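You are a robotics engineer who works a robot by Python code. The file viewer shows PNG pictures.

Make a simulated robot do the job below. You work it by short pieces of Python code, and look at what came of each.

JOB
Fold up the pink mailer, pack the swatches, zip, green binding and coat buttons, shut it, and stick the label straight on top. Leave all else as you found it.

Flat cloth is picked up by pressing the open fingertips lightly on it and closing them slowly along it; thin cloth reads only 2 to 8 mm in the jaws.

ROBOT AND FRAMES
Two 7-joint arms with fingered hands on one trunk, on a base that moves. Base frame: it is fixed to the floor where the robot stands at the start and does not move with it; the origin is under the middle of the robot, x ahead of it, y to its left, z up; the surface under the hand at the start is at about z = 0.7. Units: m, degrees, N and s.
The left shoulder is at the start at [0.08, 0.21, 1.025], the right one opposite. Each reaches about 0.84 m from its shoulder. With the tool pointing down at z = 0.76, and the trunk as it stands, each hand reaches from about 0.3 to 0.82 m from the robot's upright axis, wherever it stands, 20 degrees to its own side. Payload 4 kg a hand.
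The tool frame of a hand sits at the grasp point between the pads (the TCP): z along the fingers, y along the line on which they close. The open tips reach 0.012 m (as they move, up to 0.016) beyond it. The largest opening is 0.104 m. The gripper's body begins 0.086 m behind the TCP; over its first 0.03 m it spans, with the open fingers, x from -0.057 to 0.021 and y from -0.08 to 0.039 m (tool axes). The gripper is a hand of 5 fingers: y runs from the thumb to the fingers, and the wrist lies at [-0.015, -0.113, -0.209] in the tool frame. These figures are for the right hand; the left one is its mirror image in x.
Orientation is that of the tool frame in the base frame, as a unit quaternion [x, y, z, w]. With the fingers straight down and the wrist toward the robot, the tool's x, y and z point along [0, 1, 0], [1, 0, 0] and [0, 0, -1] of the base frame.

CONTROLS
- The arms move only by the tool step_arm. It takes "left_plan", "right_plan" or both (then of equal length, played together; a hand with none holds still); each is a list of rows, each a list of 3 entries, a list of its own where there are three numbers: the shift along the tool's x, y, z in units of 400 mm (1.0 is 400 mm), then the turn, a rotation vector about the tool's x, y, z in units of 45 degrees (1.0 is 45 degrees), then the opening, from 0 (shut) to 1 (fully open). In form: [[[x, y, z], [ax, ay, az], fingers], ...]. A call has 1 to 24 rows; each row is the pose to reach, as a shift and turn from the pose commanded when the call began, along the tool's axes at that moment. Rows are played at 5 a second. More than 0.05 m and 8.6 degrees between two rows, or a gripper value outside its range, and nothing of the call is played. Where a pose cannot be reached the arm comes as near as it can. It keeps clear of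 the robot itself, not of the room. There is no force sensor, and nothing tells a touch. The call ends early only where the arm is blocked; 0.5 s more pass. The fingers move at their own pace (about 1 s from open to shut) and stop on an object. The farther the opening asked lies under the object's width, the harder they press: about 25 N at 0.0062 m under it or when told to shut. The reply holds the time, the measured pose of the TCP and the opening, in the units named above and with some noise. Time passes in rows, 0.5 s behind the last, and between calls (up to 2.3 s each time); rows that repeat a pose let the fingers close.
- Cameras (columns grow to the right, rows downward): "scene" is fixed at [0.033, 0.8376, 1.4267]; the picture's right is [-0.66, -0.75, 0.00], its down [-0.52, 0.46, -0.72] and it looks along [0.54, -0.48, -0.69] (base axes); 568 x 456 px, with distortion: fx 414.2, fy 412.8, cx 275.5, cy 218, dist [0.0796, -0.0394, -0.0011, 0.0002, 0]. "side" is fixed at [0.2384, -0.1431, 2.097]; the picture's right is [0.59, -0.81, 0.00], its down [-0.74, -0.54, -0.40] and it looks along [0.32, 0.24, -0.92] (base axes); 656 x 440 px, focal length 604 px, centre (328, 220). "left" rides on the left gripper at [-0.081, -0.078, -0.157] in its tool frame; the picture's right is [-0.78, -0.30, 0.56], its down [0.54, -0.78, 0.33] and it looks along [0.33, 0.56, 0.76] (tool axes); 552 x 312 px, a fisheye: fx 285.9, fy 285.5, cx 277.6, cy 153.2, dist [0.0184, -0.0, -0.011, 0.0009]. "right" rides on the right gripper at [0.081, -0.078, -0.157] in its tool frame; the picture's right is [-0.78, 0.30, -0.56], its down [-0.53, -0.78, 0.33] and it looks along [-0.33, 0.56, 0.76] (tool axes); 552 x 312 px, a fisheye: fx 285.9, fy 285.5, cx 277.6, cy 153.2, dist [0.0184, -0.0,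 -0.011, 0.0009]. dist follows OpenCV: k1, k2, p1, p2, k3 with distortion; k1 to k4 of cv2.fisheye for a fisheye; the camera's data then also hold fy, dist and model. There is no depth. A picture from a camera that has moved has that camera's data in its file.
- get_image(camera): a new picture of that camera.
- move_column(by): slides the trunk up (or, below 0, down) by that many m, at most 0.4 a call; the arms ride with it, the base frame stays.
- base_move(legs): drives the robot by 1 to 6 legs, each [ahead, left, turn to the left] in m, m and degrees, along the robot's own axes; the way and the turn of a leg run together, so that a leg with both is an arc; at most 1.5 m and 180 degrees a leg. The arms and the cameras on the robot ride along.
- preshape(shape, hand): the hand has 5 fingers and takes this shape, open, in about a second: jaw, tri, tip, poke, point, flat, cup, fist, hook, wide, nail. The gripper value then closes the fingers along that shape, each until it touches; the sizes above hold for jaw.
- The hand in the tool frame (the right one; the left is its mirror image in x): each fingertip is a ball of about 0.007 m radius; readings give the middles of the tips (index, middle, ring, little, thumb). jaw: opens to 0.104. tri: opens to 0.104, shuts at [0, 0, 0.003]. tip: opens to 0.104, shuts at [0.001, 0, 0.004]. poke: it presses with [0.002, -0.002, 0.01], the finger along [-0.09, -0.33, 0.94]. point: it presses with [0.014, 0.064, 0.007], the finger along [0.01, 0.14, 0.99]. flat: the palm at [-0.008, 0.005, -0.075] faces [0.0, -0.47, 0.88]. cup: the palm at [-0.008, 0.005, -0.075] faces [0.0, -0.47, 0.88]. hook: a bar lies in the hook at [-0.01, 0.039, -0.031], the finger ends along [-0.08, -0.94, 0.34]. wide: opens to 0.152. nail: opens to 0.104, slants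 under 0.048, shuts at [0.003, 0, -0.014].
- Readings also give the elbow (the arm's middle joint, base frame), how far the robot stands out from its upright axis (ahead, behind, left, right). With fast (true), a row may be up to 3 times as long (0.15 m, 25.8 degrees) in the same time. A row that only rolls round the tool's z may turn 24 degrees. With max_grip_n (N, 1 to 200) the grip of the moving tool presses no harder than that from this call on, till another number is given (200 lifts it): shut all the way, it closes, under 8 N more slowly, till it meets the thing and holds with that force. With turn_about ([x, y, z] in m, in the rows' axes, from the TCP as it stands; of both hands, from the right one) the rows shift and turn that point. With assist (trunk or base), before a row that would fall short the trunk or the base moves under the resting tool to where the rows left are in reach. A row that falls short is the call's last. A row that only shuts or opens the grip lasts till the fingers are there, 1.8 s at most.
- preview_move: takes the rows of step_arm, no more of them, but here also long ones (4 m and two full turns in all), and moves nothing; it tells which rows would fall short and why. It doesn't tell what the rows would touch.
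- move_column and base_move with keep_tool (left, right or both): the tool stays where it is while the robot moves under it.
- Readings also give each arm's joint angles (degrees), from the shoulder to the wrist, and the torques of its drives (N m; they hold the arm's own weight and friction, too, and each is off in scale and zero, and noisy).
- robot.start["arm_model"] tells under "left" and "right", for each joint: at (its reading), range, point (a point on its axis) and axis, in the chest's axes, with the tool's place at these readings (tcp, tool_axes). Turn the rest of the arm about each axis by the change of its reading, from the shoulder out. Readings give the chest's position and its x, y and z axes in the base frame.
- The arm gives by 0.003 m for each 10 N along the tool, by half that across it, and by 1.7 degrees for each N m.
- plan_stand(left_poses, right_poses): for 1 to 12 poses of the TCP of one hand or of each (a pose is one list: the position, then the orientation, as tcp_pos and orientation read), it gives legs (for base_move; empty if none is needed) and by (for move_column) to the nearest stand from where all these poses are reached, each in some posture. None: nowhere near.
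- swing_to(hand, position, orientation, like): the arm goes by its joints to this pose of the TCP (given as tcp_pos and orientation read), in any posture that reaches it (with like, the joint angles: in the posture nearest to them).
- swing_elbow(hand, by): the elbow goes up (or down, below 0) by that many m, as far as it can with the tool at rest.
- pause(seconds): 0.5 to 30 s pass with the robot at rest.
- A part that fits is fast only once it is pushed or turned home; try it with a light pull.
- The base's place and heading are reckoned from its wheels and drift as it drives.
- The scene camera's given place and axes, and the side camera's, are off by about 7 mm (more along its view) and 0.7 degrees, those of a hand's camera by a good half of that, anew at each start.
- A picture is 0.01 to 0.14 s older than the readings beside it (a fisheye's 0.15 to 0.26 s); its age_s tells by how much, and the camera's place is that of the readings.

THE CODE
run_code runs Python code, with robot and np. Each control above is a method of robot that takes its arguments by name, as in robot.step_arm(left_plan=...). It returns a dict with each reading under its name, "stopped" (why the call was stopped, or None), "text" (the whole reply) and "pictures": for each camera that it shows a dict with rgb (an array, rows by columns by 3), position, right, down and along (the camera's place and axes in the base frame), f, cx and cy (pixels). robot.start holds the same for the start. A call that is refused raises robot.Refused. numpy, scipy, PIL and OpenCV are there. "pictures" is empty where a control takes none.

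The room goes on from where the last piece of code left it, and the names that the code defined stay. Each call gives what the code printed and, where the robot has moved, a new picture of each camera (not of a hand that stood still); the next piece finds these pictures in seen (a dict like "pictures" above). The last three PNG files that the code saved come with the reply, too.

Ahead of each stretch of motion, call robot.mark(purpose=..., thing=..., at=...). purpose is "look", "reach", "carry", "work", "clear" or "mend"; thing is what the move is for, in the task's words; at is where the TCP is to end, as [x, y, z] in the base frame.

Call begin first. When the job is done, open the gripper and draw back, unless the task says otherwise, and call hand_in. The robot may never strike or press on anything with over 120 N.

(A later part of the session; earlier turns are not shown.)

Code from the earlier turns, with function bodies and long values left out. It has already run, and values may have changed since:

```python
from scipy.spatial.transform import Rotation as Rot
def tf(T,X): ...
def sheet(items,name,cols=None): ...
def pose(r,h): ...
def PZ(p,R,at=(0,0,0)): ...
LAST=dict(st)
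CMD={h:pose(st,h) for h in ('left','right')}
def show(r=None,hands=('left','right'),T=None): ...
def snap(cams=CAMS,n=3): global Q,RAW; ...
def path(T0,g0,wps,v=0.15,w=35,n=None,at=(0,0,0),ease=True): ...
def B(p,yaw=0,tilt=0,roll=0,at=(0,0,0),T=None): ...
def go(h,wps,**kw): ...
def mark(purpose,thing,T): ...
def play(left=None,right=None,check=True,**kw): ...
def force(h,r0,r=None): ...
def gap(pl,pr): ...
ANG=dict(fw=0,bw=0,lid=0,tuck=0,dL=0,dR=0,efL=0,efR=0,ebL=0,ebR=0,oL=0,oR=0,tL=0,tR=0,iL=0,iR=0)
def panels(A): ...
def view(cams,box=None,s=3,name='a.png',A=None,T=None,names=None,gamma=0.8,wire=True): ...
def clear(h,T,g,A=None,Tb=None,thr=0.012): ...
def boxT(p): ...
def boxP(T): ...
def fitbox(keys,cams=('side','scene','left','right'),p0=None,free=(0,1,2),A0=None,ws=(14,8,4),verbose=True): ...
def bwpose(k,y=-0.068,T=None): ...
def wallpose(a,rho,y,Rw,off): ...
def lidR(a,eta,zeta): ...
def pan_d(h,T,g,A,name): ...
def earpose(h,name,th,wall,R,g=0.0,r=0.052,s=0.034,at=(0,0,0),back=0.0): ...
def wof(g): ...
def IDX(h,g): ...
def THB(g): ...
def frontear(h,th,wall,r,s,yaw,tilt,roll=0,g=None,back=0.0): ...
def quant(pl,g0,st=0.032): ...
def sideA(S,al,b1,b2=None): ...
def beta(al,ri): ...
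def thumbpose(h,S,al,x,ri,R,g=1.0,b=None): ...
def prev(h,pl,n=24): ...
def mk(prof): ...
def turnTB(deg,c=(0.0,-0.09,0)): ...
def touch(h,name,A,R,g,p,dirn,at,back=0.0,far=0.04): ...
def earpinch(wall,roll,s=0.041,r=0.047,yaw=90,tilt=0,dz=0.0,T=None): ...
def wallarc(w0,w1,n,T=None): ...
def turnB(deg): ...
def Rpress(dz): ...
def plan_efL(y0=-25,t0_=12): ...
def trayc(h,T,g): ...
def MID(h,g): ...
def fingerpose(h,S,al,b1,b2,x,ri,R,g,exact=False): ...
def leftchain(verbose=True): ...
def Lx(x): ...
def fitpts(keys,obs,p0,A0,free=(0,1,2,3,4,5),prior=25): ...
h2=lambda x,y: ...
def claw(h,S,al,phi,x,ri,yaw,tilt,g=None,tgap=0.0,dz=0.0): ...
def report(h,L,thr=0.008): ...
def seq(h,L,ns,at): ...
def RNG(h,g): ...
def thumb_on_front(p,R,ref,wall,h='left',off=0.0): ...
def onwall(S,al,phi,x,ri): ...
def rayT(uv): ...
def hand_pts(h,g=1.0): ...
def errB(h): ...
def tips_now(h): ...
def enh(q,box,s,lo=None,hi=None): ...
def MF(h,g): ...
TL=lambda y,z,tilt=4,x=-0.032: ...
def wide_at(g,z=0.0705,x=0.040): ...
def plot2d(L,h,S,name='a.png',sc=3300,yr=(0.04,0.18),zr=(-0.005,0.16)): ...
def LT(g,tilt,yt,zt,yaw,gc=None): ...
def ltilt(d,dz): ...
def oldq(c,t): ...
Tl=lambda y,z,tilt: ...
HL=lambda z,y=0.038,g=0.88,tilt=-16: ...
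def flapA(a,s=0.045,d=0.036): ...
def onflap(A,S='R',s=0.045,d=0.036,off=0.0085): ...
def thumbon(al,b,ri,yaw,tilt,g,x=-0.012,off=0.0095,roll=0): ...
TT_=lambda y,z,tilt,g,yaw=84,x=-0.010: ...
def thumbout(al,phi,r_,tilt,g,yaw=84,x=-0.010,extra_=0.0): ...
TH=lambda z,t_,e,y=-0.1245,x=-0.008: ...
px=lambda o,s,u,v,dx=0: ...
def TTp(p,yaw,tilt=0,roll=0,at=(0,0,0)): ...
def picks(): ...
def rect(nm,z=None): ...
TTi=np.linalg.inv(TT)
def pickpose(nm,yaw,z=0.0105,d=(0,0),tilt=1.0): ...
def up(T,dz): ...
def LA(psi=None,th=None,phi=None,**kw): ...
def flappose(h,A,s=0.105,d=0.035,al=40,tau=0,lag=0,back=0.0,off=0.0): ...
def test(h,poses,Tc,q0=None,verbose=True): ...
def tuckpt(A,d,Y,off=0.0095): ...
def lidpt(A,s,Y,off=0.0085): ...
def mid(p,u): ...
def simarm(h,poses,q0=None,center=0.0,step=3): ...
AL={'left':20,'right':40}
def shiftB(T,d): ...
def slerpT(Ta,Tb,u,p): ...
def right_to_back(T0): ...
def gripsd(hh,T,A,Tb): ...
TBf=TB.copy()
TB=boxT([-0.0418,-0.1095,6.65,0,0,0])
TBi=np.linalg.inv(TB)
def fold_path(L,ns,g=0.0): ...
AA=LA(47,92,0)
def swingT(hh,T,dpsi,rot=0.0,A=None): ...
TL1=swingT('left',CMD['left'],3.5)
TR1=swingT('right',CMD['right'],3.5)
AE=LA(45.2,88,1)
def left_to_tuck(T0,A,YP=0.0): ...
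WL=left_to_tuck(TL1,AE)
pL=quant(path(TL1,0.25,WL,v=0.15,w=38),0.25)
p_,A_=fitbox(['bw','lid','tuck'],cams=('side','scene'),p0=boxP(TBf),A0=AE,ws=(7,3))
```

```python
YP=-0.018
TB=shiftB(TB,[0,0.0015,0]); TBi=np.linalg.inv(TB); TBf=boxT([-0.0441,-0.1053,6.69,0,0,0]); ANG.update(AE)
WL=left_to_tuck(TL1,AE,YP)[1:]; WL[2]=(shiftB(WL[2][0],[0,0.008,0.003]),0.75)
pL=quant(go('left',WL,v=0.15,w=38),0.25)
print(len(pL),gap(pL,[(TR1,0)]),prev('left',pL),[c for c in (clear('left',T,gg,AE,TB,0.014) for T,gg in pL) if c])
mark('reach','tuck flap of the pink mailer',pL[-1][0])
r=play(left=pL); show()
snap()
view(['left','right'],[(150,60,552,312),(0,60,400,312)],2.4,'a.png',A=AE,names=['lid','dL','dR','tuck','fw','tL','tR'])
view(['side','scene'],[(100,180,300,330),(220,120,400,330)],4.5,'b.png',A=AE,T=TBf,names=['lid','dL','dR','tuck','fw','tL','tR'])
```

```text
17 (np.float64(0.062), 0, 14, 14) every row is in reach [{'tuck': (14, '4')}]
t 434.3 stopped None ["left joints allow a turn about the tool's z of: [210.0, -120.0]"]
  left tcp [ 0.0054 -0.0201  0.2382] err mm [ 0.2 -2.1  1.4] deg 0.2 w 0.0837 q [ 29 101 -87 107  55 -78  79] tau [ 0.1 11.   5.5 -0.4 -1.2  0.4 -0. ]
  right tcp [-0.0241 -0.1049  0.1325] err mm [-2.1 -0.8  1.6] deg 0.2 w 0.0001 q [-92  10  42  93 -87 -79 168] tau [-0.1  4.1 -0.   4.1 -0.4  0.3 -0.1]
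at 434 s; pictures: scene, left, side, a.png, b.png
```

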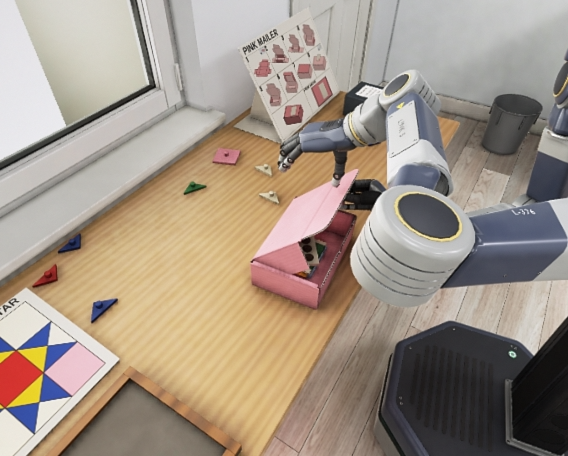

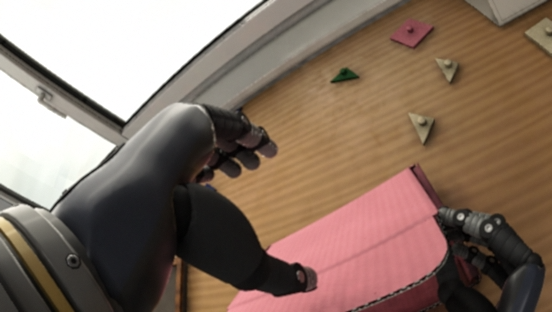

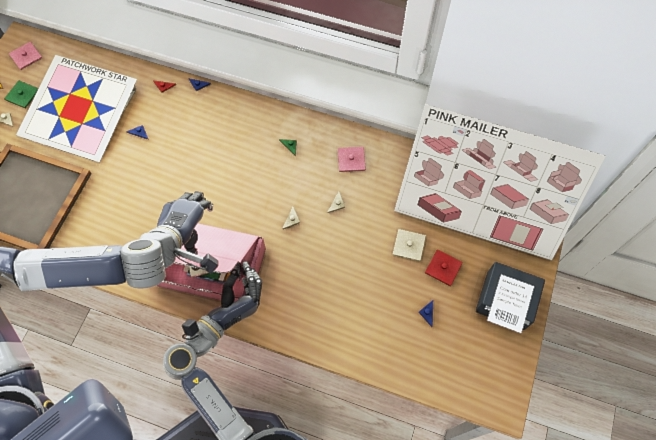

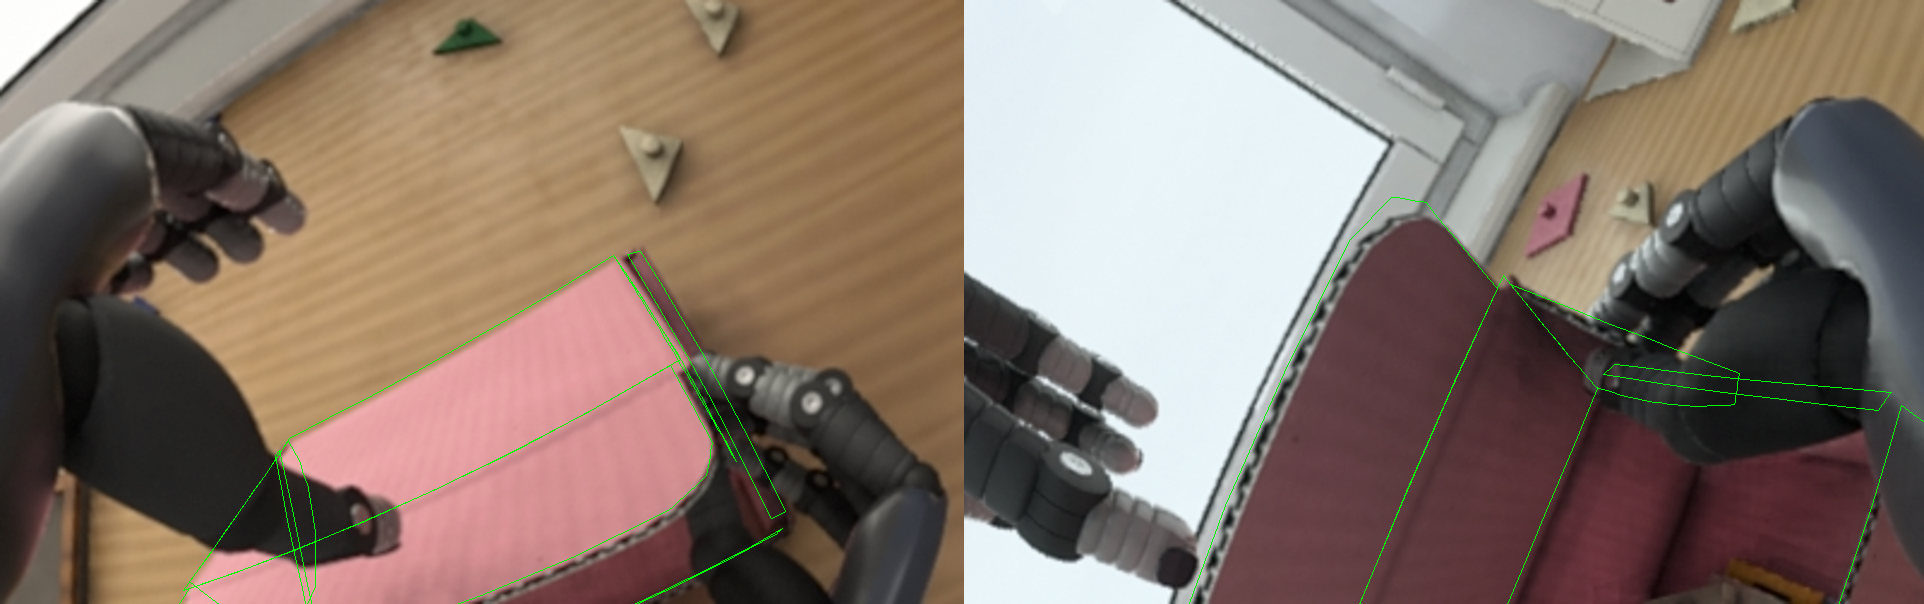

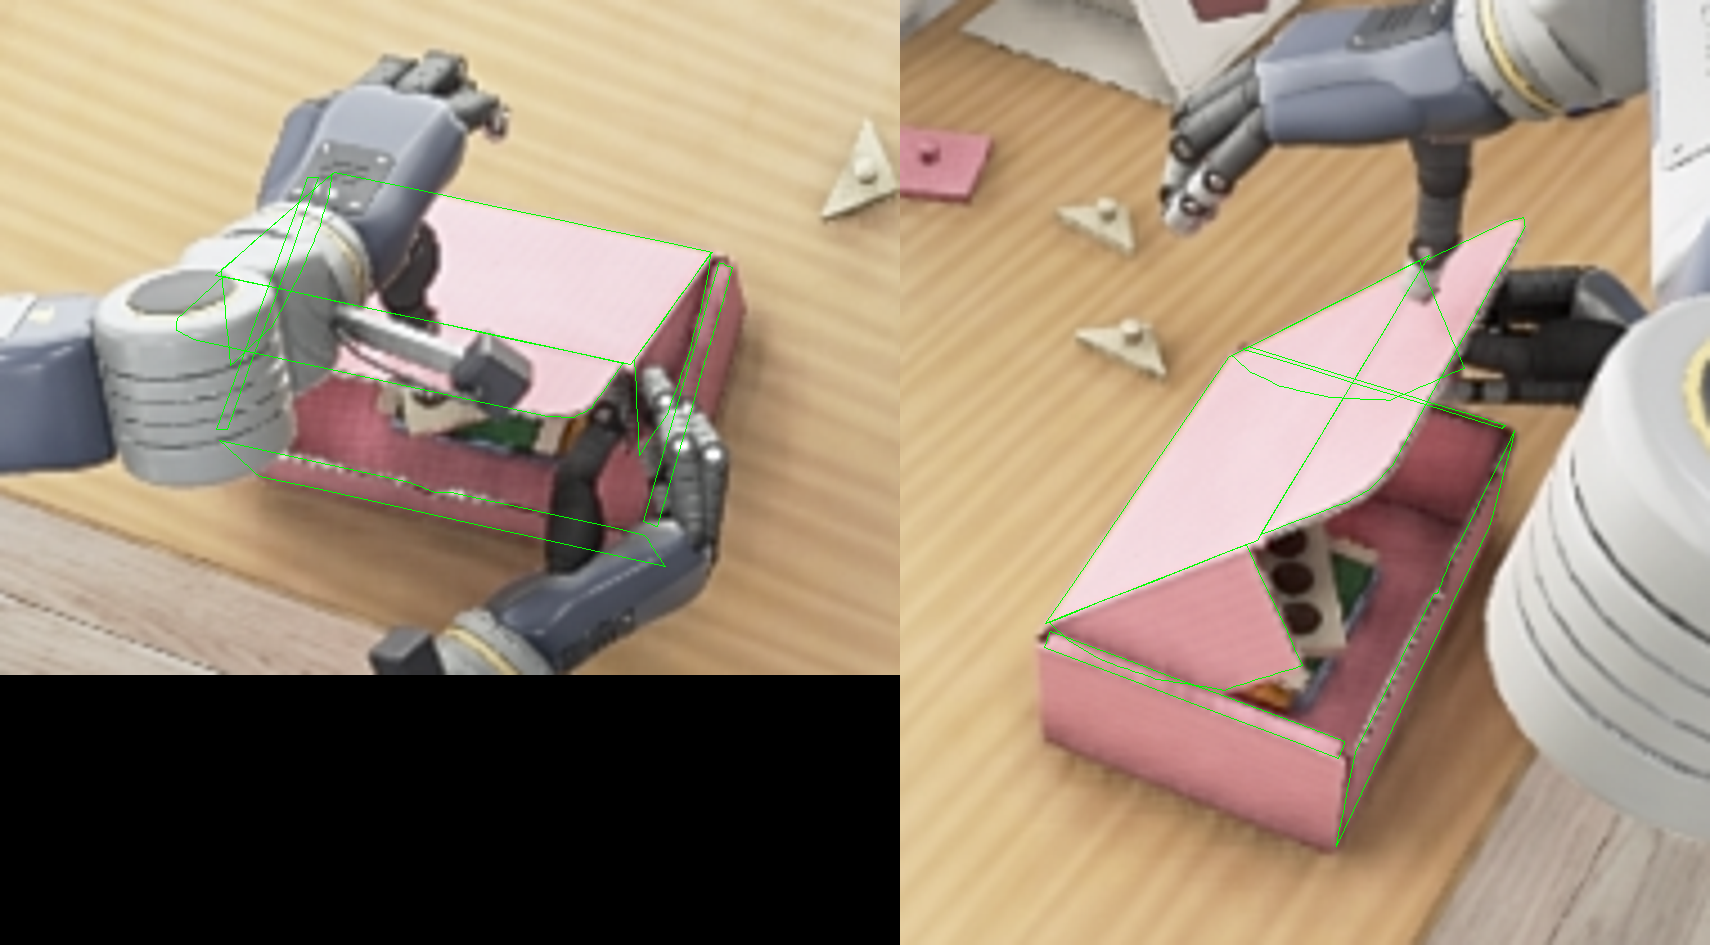

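```python
TRa=pose(LAST,'right')
for ph in (30,40,50,55,60,70):
    print(ph,clear('right',TRa,0.03,LA(45,90,ph),TB,0.03).get('tuck'))
print(gripsd('right',TRa,LA(45.2,91),TB))
T2=shiftB(CMD['right'],[0,0,0]); 
for da in (6,12):
    for dt in (0,-8):
        Tt=PZ(tf(CMD['right'],[0,0,0.002]),Rot.from_rotvec(-TB[:3,1]*np.radians(da)).as_matrix()@CMD['right'][:3,:3]@Rot.from_euler('x',-dt,degrees=True).as_matrix(),(0,0,0.002))
        print(da,dt,prev('right',[(Tt,0)]),[clear('right',Tt,0.03,LA(45,90,ph),TB,0.03).get('tuck') for ph in (55,65,75)],clear('right',Tt,0.03,LA(45,90,0),TB,0.012))
sheet([enh(Q['left'],(380,170,552,312),7)],'a.png')
```

```text
30 (29, '6')
40 (20, '6')
50 (10, '6')
55 (5, '6')
60 (0, '6')
70 (-10, '6')
[0.1134 0.0285 0.0005]
6 0 every row is in reach [(13, '6'), (2, '6'), (-7, '6')] {'dR': (-2, '2'), 'efR': (9, '3'), 'oR': (6, '3-9'), 'tR': (4, '3'), 'iR': (4, '3')}
6 -8 right hand would fall short: row 1 (row 1: joint 7 at its end (1 is at the shoulder); short by 0.0 m and 5.0 degrees; another posture of the arm reaches the last pose; with assist the robot looks for a place from which the rows are in reach) [(14, '6'), (5, '6'), (-3, '5-6')] {'dR': (-3, '1'), 'efR': (9, '3'), 'oR': (7, '3-9'), 'tR': (4, '3'), 'iR': (4, '3')}
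12 0 right hand would fall short: row 1 (row 1: joint 7 at its end (1 is at the shoulder); short by 0.002 m and 9.0 degrees; another posture of the arm reaches the last pose; with assist the robot looks for a place from which the rows are in reach) [(19, '6'), (8, '6'), (-1, '6')] {'dR': (-2, '2'), 'efR': (8, '3-9'), 'oR': (4, '3-9'), 'tR': (2, '3'), 'iR': (2, '3')}
12 -8 right hand would fall short: row 1 (row 1: joint 7 at its end (1 is at the shoulder); short by 0.001 m and 10.0 degrees; another posture of the arm reaches the last pose; with assist the robot looks for a place from which the rows are in reach) [(21, '6'), (11, '6'), (2, '5-6')] {'dR': (-3, '1'), 'efR': (8, '3'), 'oR': (6, '3-9'), 'tR': (3, '3'), 'iR': (3, '3')}
at 434 s; pictures: scene, side, a.png
```

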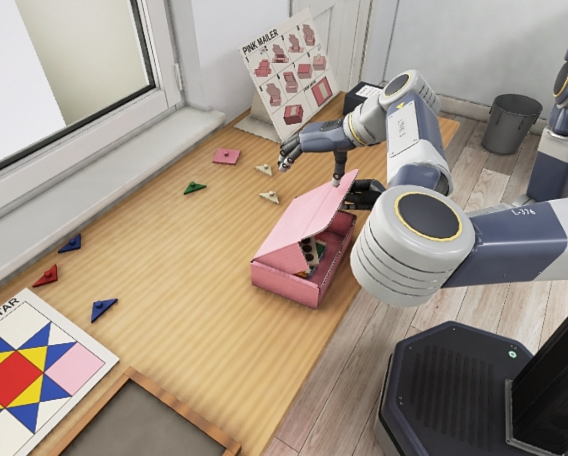

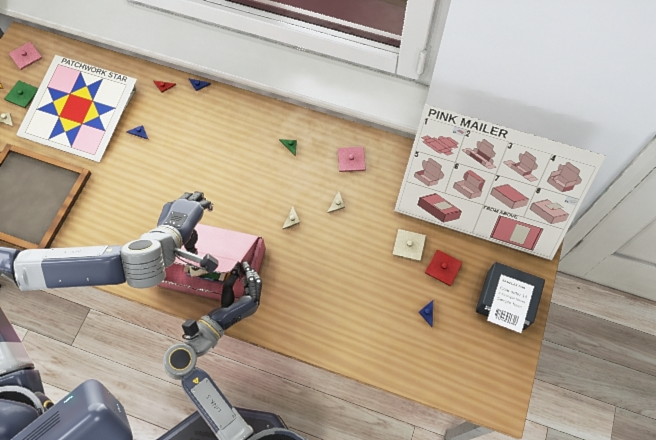

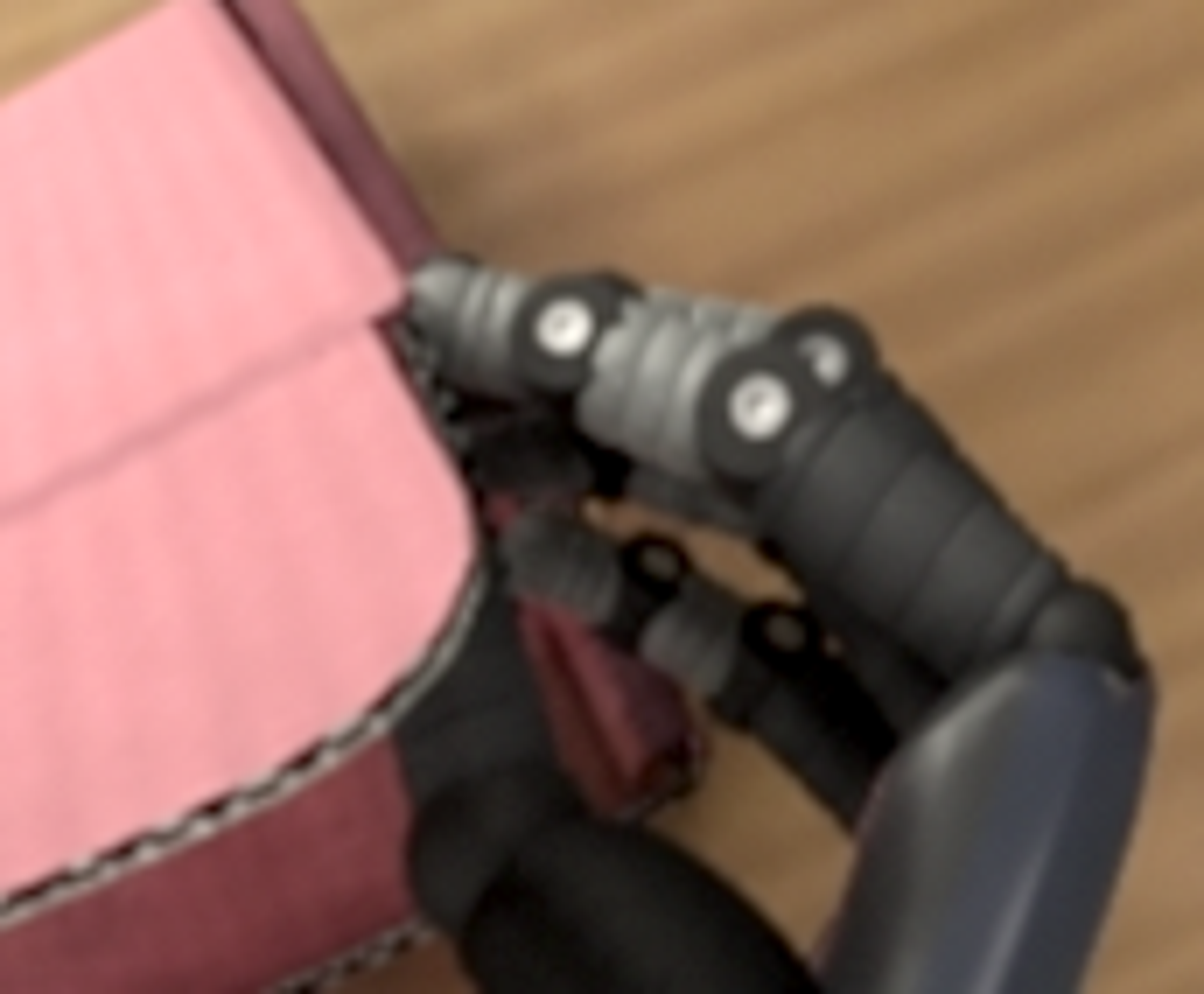

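```python
def tuck_path(L,ns):
    # L: psi, phi, d, gap, tilt, g
    L=np.array(L,float); out=[]
    for a,b,n in zip(L[:-1],L[1:],ns):
        for k in range(1,n+1):
            ps,ph,d,gp,tl,gg=a+(b-a)*k/n
            out.append((B(tuckpt(LA(ps,88,ph),d,YP,0.009+gp),0,tl,at=THB(gg)),gg))
    return out
pT=tuck_path([(45.2,2,0.050,0.014,10,0.8),(45.2,2,0.053,0,10,0.8),(45,57,0.045,0,8,0.8)],[2,8])
print(prev('left',pT),gap(pT,[(CMD['right'],0)]),[clear('left',pT[-1][0],0.8,LA(45,88,57),TB,0.02)])
mark('work','tuck flap of the pink mailer',pT[-1][0]); r0=LAST
r=play(left=pT); show(); print(force('left',r0),force('right',r0))
snap(); AA=LA(45,88,55)
p_,A_=fitbox(['bw','lid','tuck'],cams=('side','scene'),p0=boxP(TBf),A0=AA,ws=(7,3)); print('psi',180-A_['bw']-A_['lid'])
view(['left','right'],[(150,60,552,312),(0,60,400,312)],2.4,'a.png',A=AA,names=['lid','dL','dR','tuck','fw','tL','tR'])
view(['side','scene'],[(100,180,300,330),(220,120,400,330)],4.5,'b.png',A=AA,T=TBf,names=['lid','dL','dR','tuck','fw','tL','tR'])
```

```text
every row is in reach (np.float64(0.062), 9, 4, 6) [{'tuck': (0, '4')}]
t 436.8 stopped None ["left joints allow a turn about the tool's z of: [220.0, -110.0]"]
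  left tcp [-0.0226 -0.0201  0.1858] err mm [-1.3 -2.1  3.4] deg 0.6 w 0.0832 q [ 29  95 -93 112  50 -78  84] tau [ 0.2  9.5  2.9 -0.  -1.  -0.  -0.1]
  right tcp [-0.0226 -0.1047  0.1318] err mm [-0.6 -0.6  0.9] deg 0.3 w 0.0001 q [-92  10  42  92 -87 -79 169] tau [-0.2  6.1 -0.7  7.9 -2.4  0.3  0.3]
[ 1.5  0.8 -5.8] [-3.  -1.   9.2]
pose [-0.0344 -0.101  11.4539  0.      0.      0.    ] {'bw': (83.4, 57), 'lid': (57.9, 57), 'tuck': (3.6, 4)} n {'side': 144, 'scene': 130} med 0.87
psi 38.72268674121352
at 437 s; pictures: scene, left, side, a.png, b.png
```

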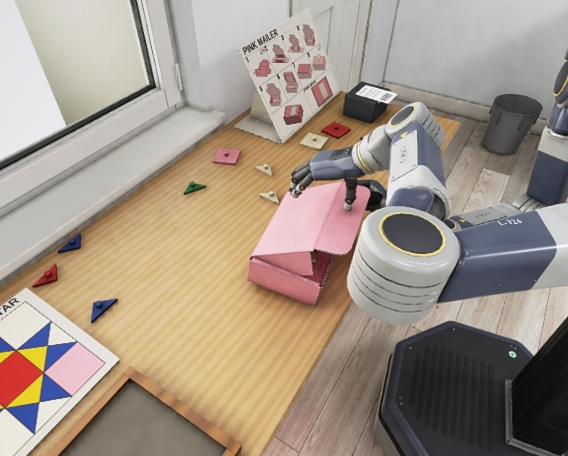

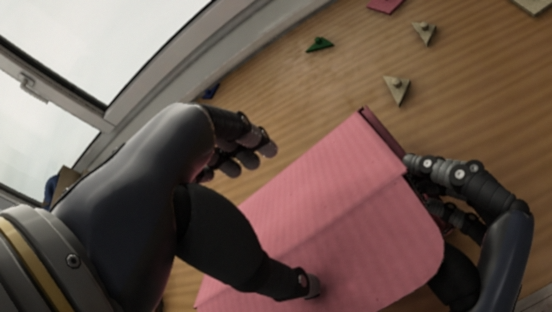

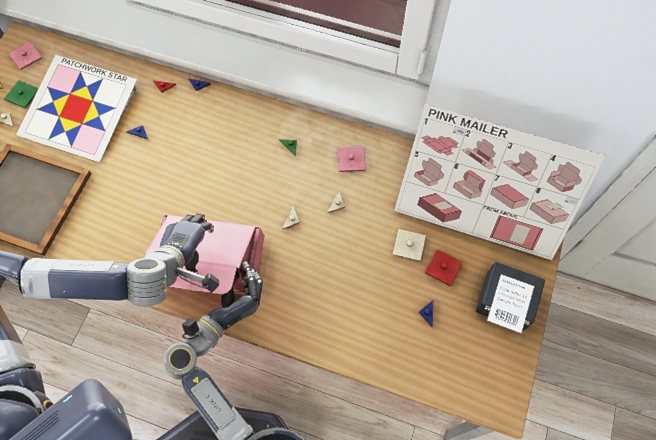

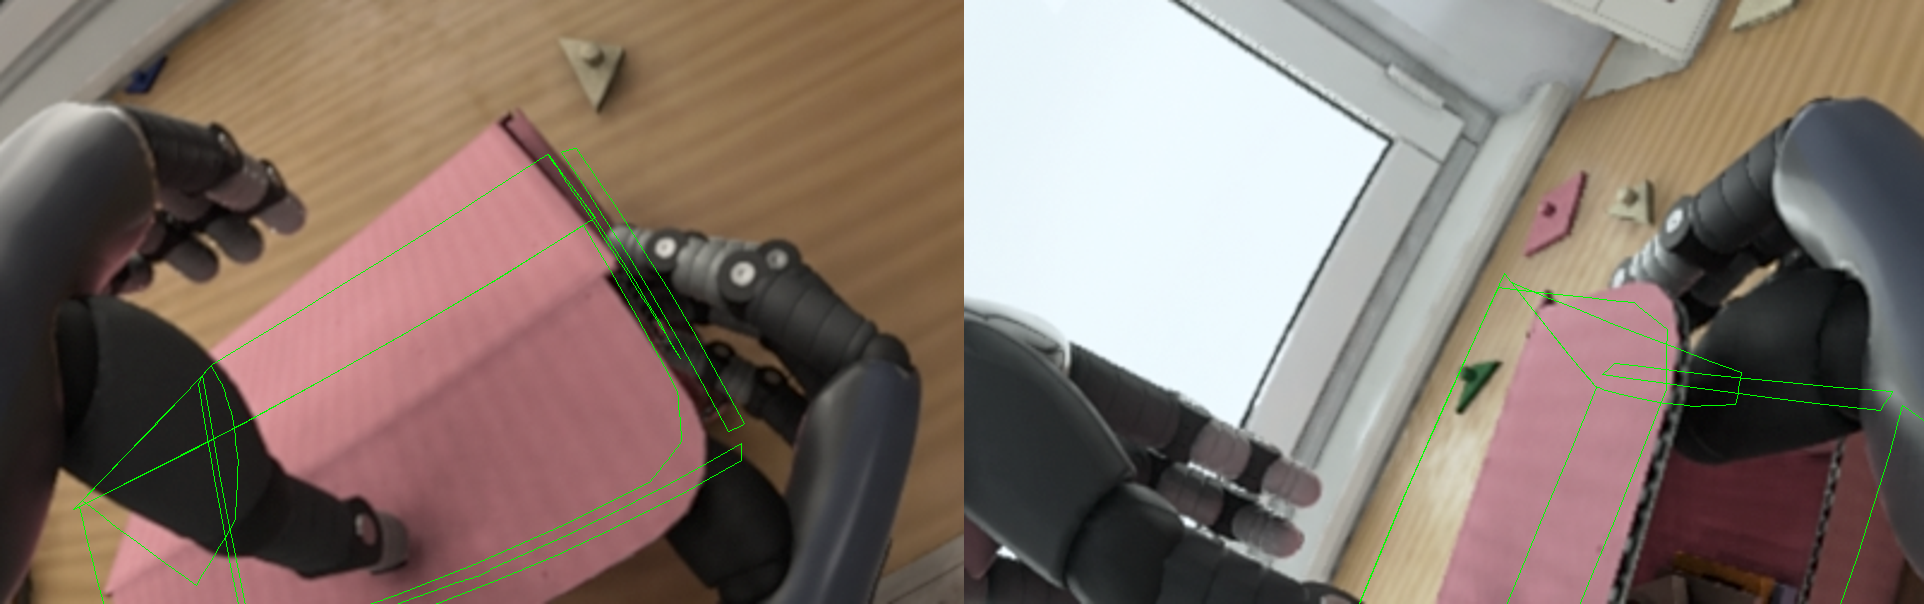

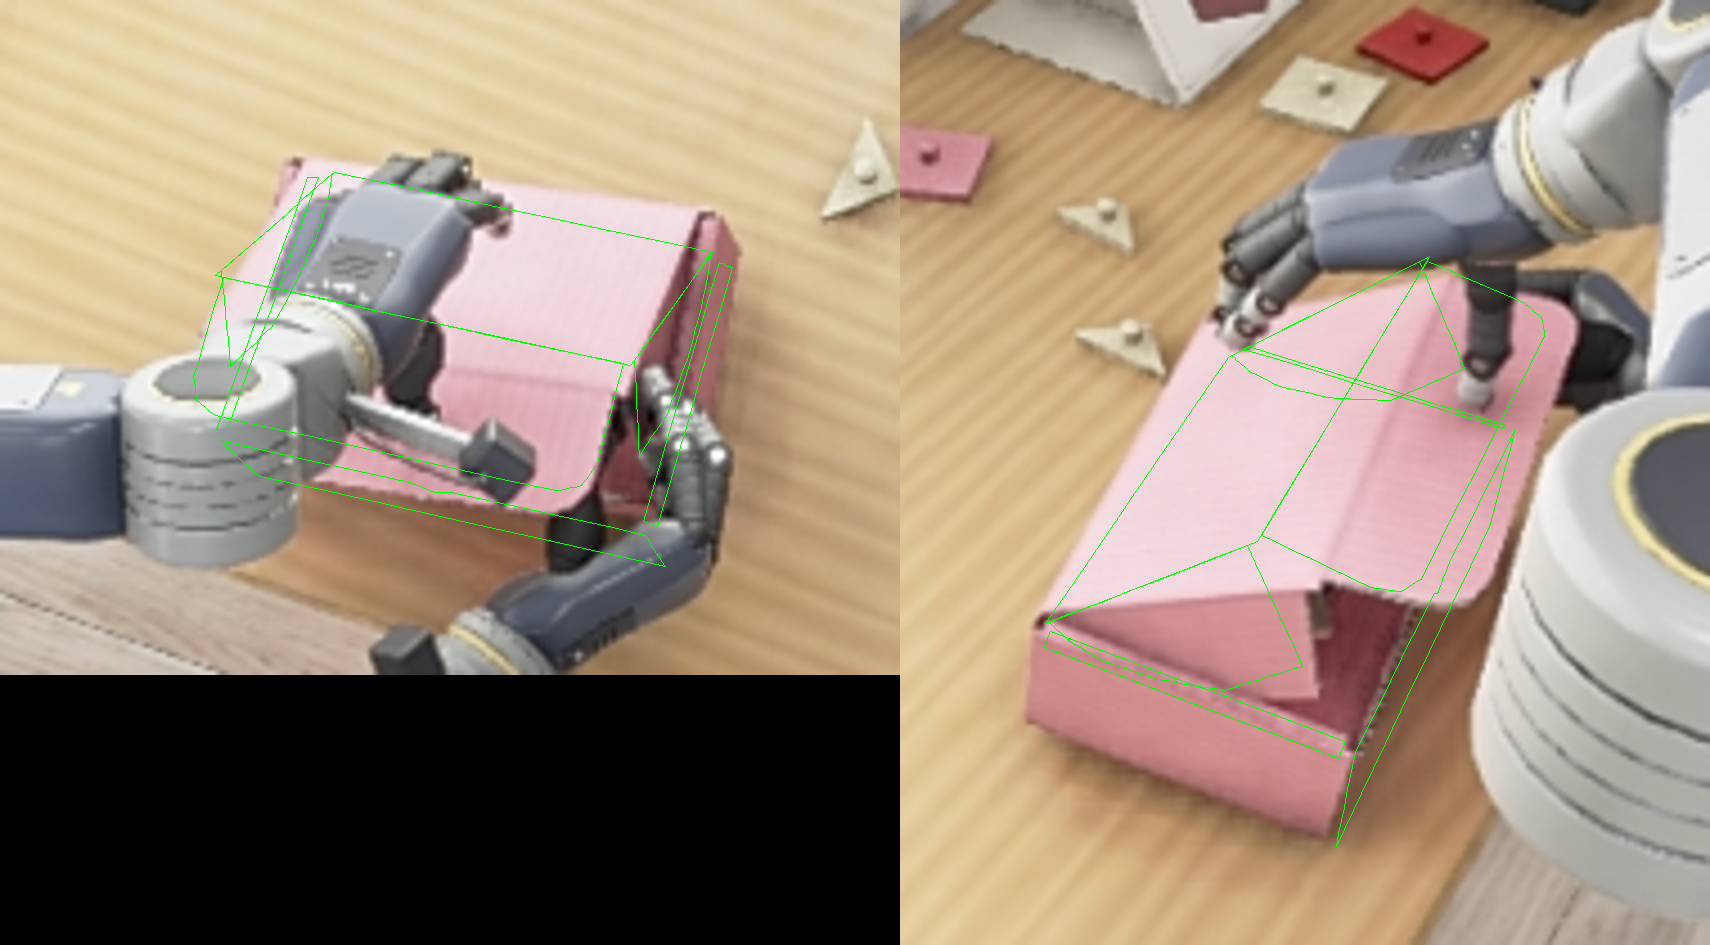

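```python
sd=lambda u,v:(100+u/4.5-0.5,180+v/4.5-0.5); sc=lambda u,v:(220+(u-900)/4.5-0.5,120+v/4.5-0.5)
obs=[('side','lid',3,None,sd(305,158)),('side','lid',0,None,sd(698,210)),('side','lid',1,None,sd(632,388)),('side','tuck',3,4,sd(450,500)),('side','tuck',3,4,sd(330,483)),
('scene','lid',3,None,sc(1046,612)),('scene','lid',2,None,sc(1322,590)),('scene','floor',2,None,sc(1027,722)),('scene','floor',3,None,sc(1329,840)),('scene','dL',5,None,sc(1319,696)),('scene','tuck',3,4,sc(1530,480)),('scene','fw',5,None,sc(1360,753))]
p1,A1=fitpts(['lid','tuck'],obs,[-0.035,-0.10,11,5,-3,0.01],LA(30,88,35))
p1,A1=fitbox(['lid','tuck','bw'],cams=('side','scene'),p0=p1,free=(0,1,2,3,4,5),A0=A1,ws=(4,3)); T1=boxT(p1)
print('psi',180-A1['bw']-A1['lid'],[tf(TTi@T1,x).round(3) for x in panels(A1)['floor'][1]])
view(['left','right'],[(150,60,552,312),(0,60,400,312)],2.4,'a.png',A=A1,T=T1,names=['lid','dL','dR','tuck','fw','tL','tR'])
view(['side','scene'],[(100,180,300,330),(220,120,400,330)],4.5,'b.png',A=A1,T=T1,names=['lid','dL','dR','tuck','fw','tL','tR','floor'])
```

```text
[-0.0278 -0.1015 11.7194  7.9819 -1.0254  0.01  ] {'lid': 56.7, 'tuck': 22.7} [ 1.2  1.3 -0.4 -1.3 -1.3  2.2  0.1  0.9 -1.7  0.4 -0.4 -1.4  0.3  0.4 -2.9 -0.2  1.3  0.7 -2.   2.  -0.9]
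pose [-0.0305 -0.1027 10.5928  7.4593 -2.7244  0.0134] {'lid': (58.6, 61), 'tuck': (27.9, 30), 'bw': (85.6, 58)} n {'side': 148, 'scene': 191} med 0.6
psi 35.83795551705984 [array([-0.082, -0.23 ,  0.01 ]), array([ 0.063, -0.203,  0.03 ]), array([0.02 , 0.025, 0.019]), array([-0.124, -0.003, -0.001])]
at 437 s; pictures: a.png, b.png
```

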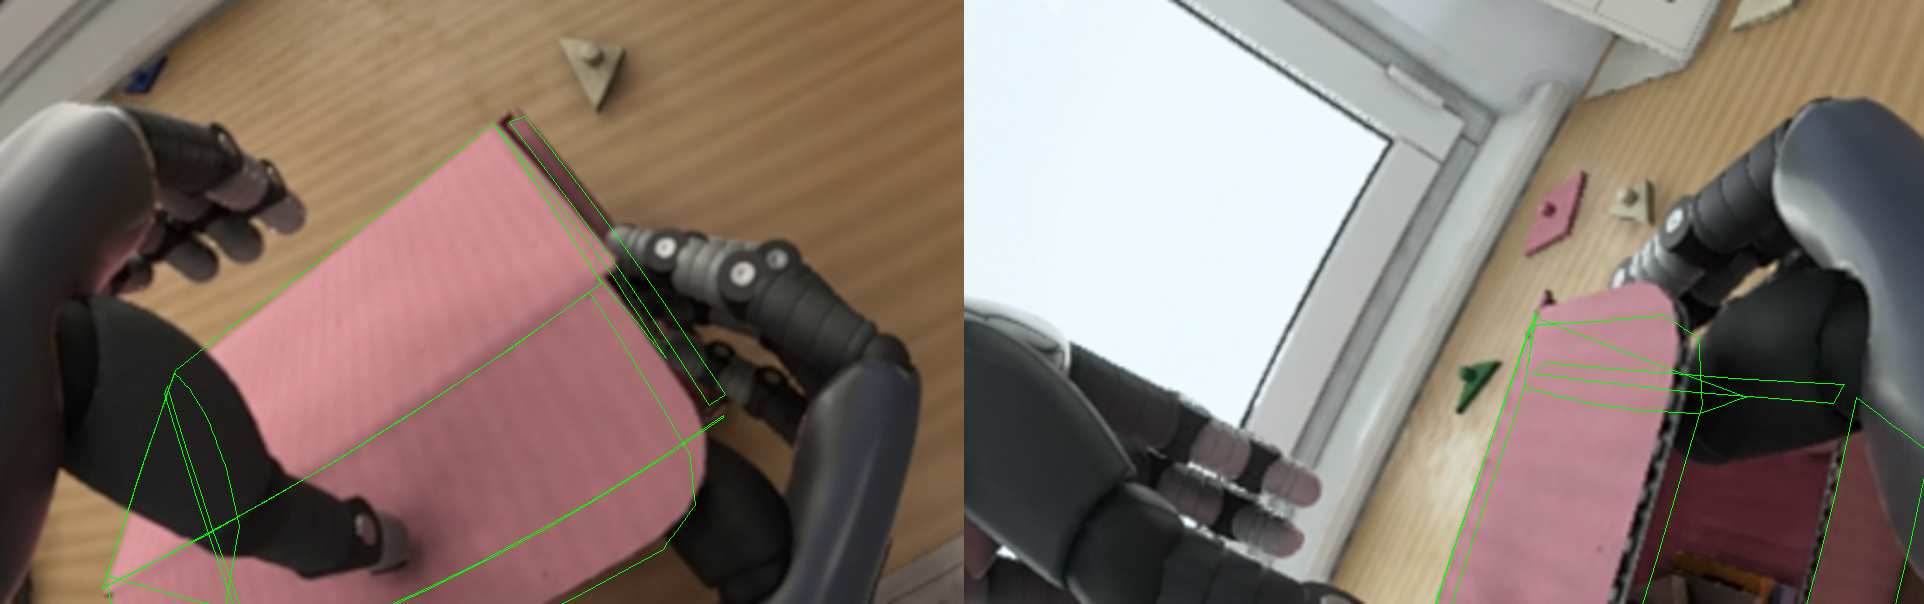

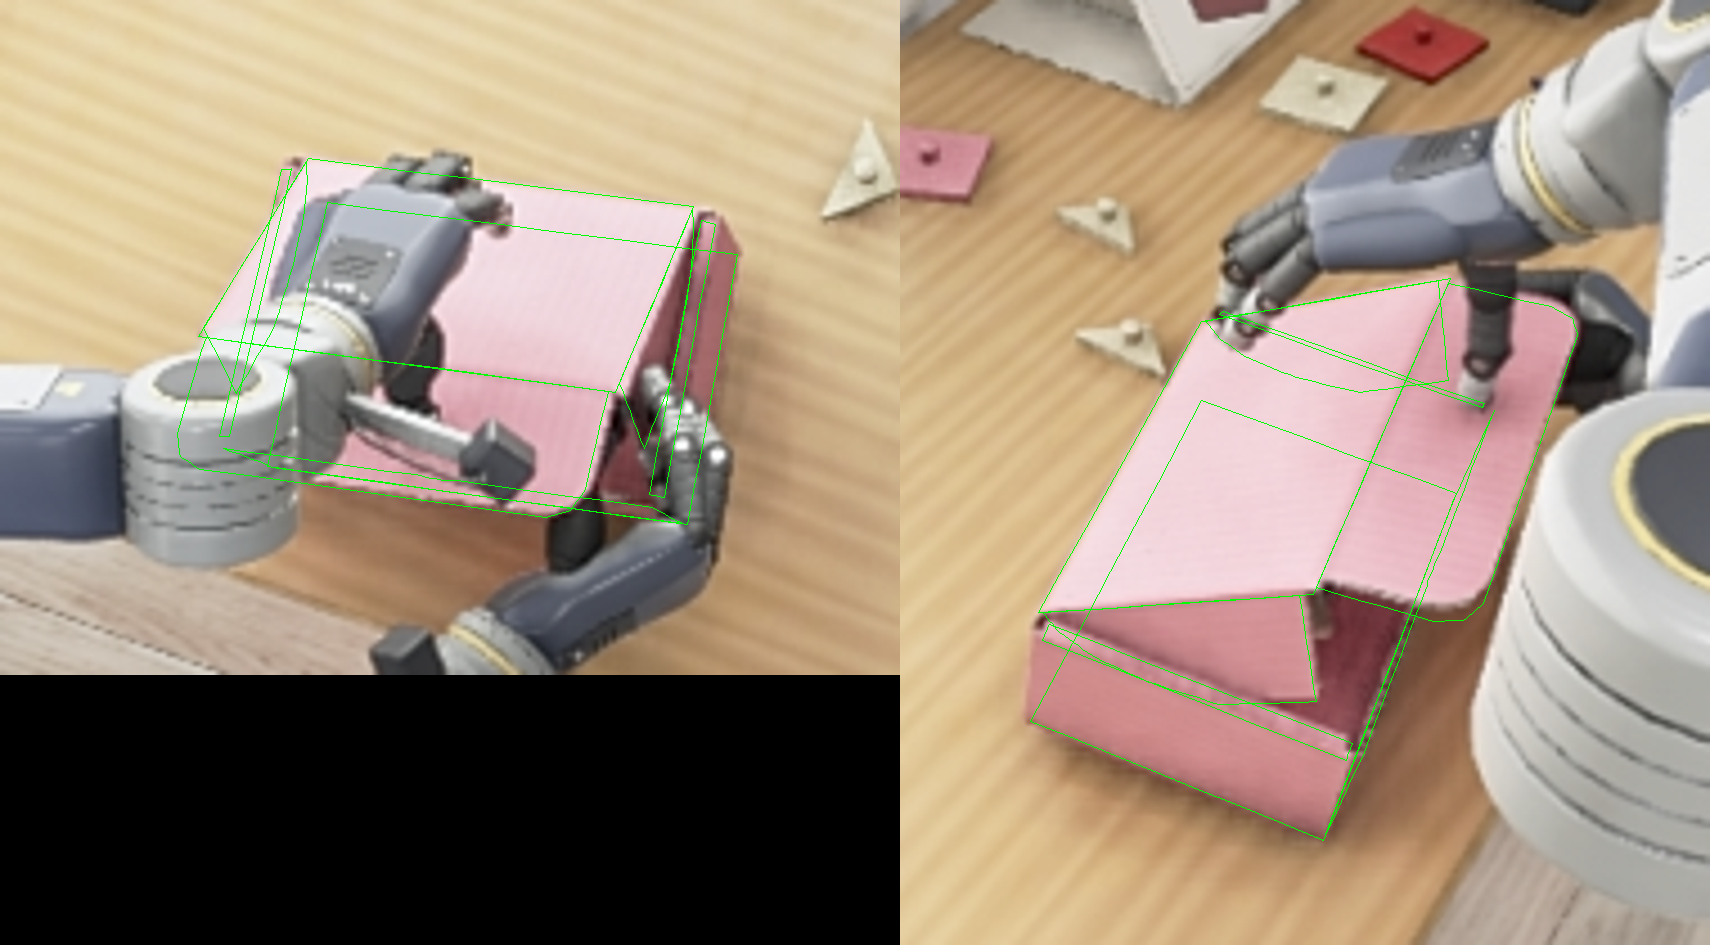

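```python
pU=tuck_path([(45,57,0.045,0,8,0.8),(45.2,25,0.050,0,9,0.8),(45.2,2,0.057,0.002,10,0.8)],[3,3])
mark('mend','pink mailer, tipped by the push on the tuck flap',pU[-1][0])
r=play(left=pU); show(); print(force('left',r0),force('right',r0))
snap(); AA=LA(44,88,2)
p1,A1=fitbox(['lid','tuck','bw'],cams=('side','scene'),p0=boxP(TBf),free=(0,1,2,3,4,5),A0=AA,ws=(10,6,3)); T1=boxT(p1)
print('psi',180-A1['bw']-A1['lid'],[tf(TTi@T1,x).round(3) for x in panels(A1)['floor'][1]])
view(['left','right'],[(150,60,552,312),(0,60,400,312)],2.4,'a.png',A=A1,T=T1,names=['lid','dL','dR','tuck','fw','tL','tR'])
view(['side','scene'],[(100,180,300,330),(220,120,400,330)],4.5,'b.png',A=A1,T=T1,names=['lid','dL','dR','tuck','fw','tL','tR','floor'])
```

```text
t 438.5 stopped None ["left joints allow a turn about the tool's z of: [220.0, -110.0]"]
  left tcp [-0.0094 -0.0185  0.2316] err mm [ 0.  -0.5 -0.5] deg 0.1 w 0.0819 q [ 30 101 -86 110  55 -80  81] tau [-0.2 11.6  5.6 -0.4 -1.1  0.2  0. ]
  right tcp [-0.0233 -0.1048  0.1324] err mm [-1.3 -0.7  1.5] deg 0.1 w 0.0001 q [-92  11  42  93 -87 -79 168] tau [-0.4  4.7 -0.2  4.8 -0.9 -0.   0. ]
[-1.4  0.6  1.3] [-3.  -0.8  1.9]
pose [-0.0324 -0.1029  9.4154  6.3722 -0.1044  0.0052] {'lid': (51.2, 55), 'tuck': (11.9, 18), 'bw': (86.2, 58)} n {'side': 99, 'scene': 253} med 0.55
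psi 42.58820905258562 [array([-0.086, -0.229, -0.002]), array([ 0.059, -0.205,  0.015]), array([0.021, 0.024, 0.014]), array([-0.124, -0.001, -0.002])]
at 438 s; pictures: scene, left, side, a.png, b.png
```

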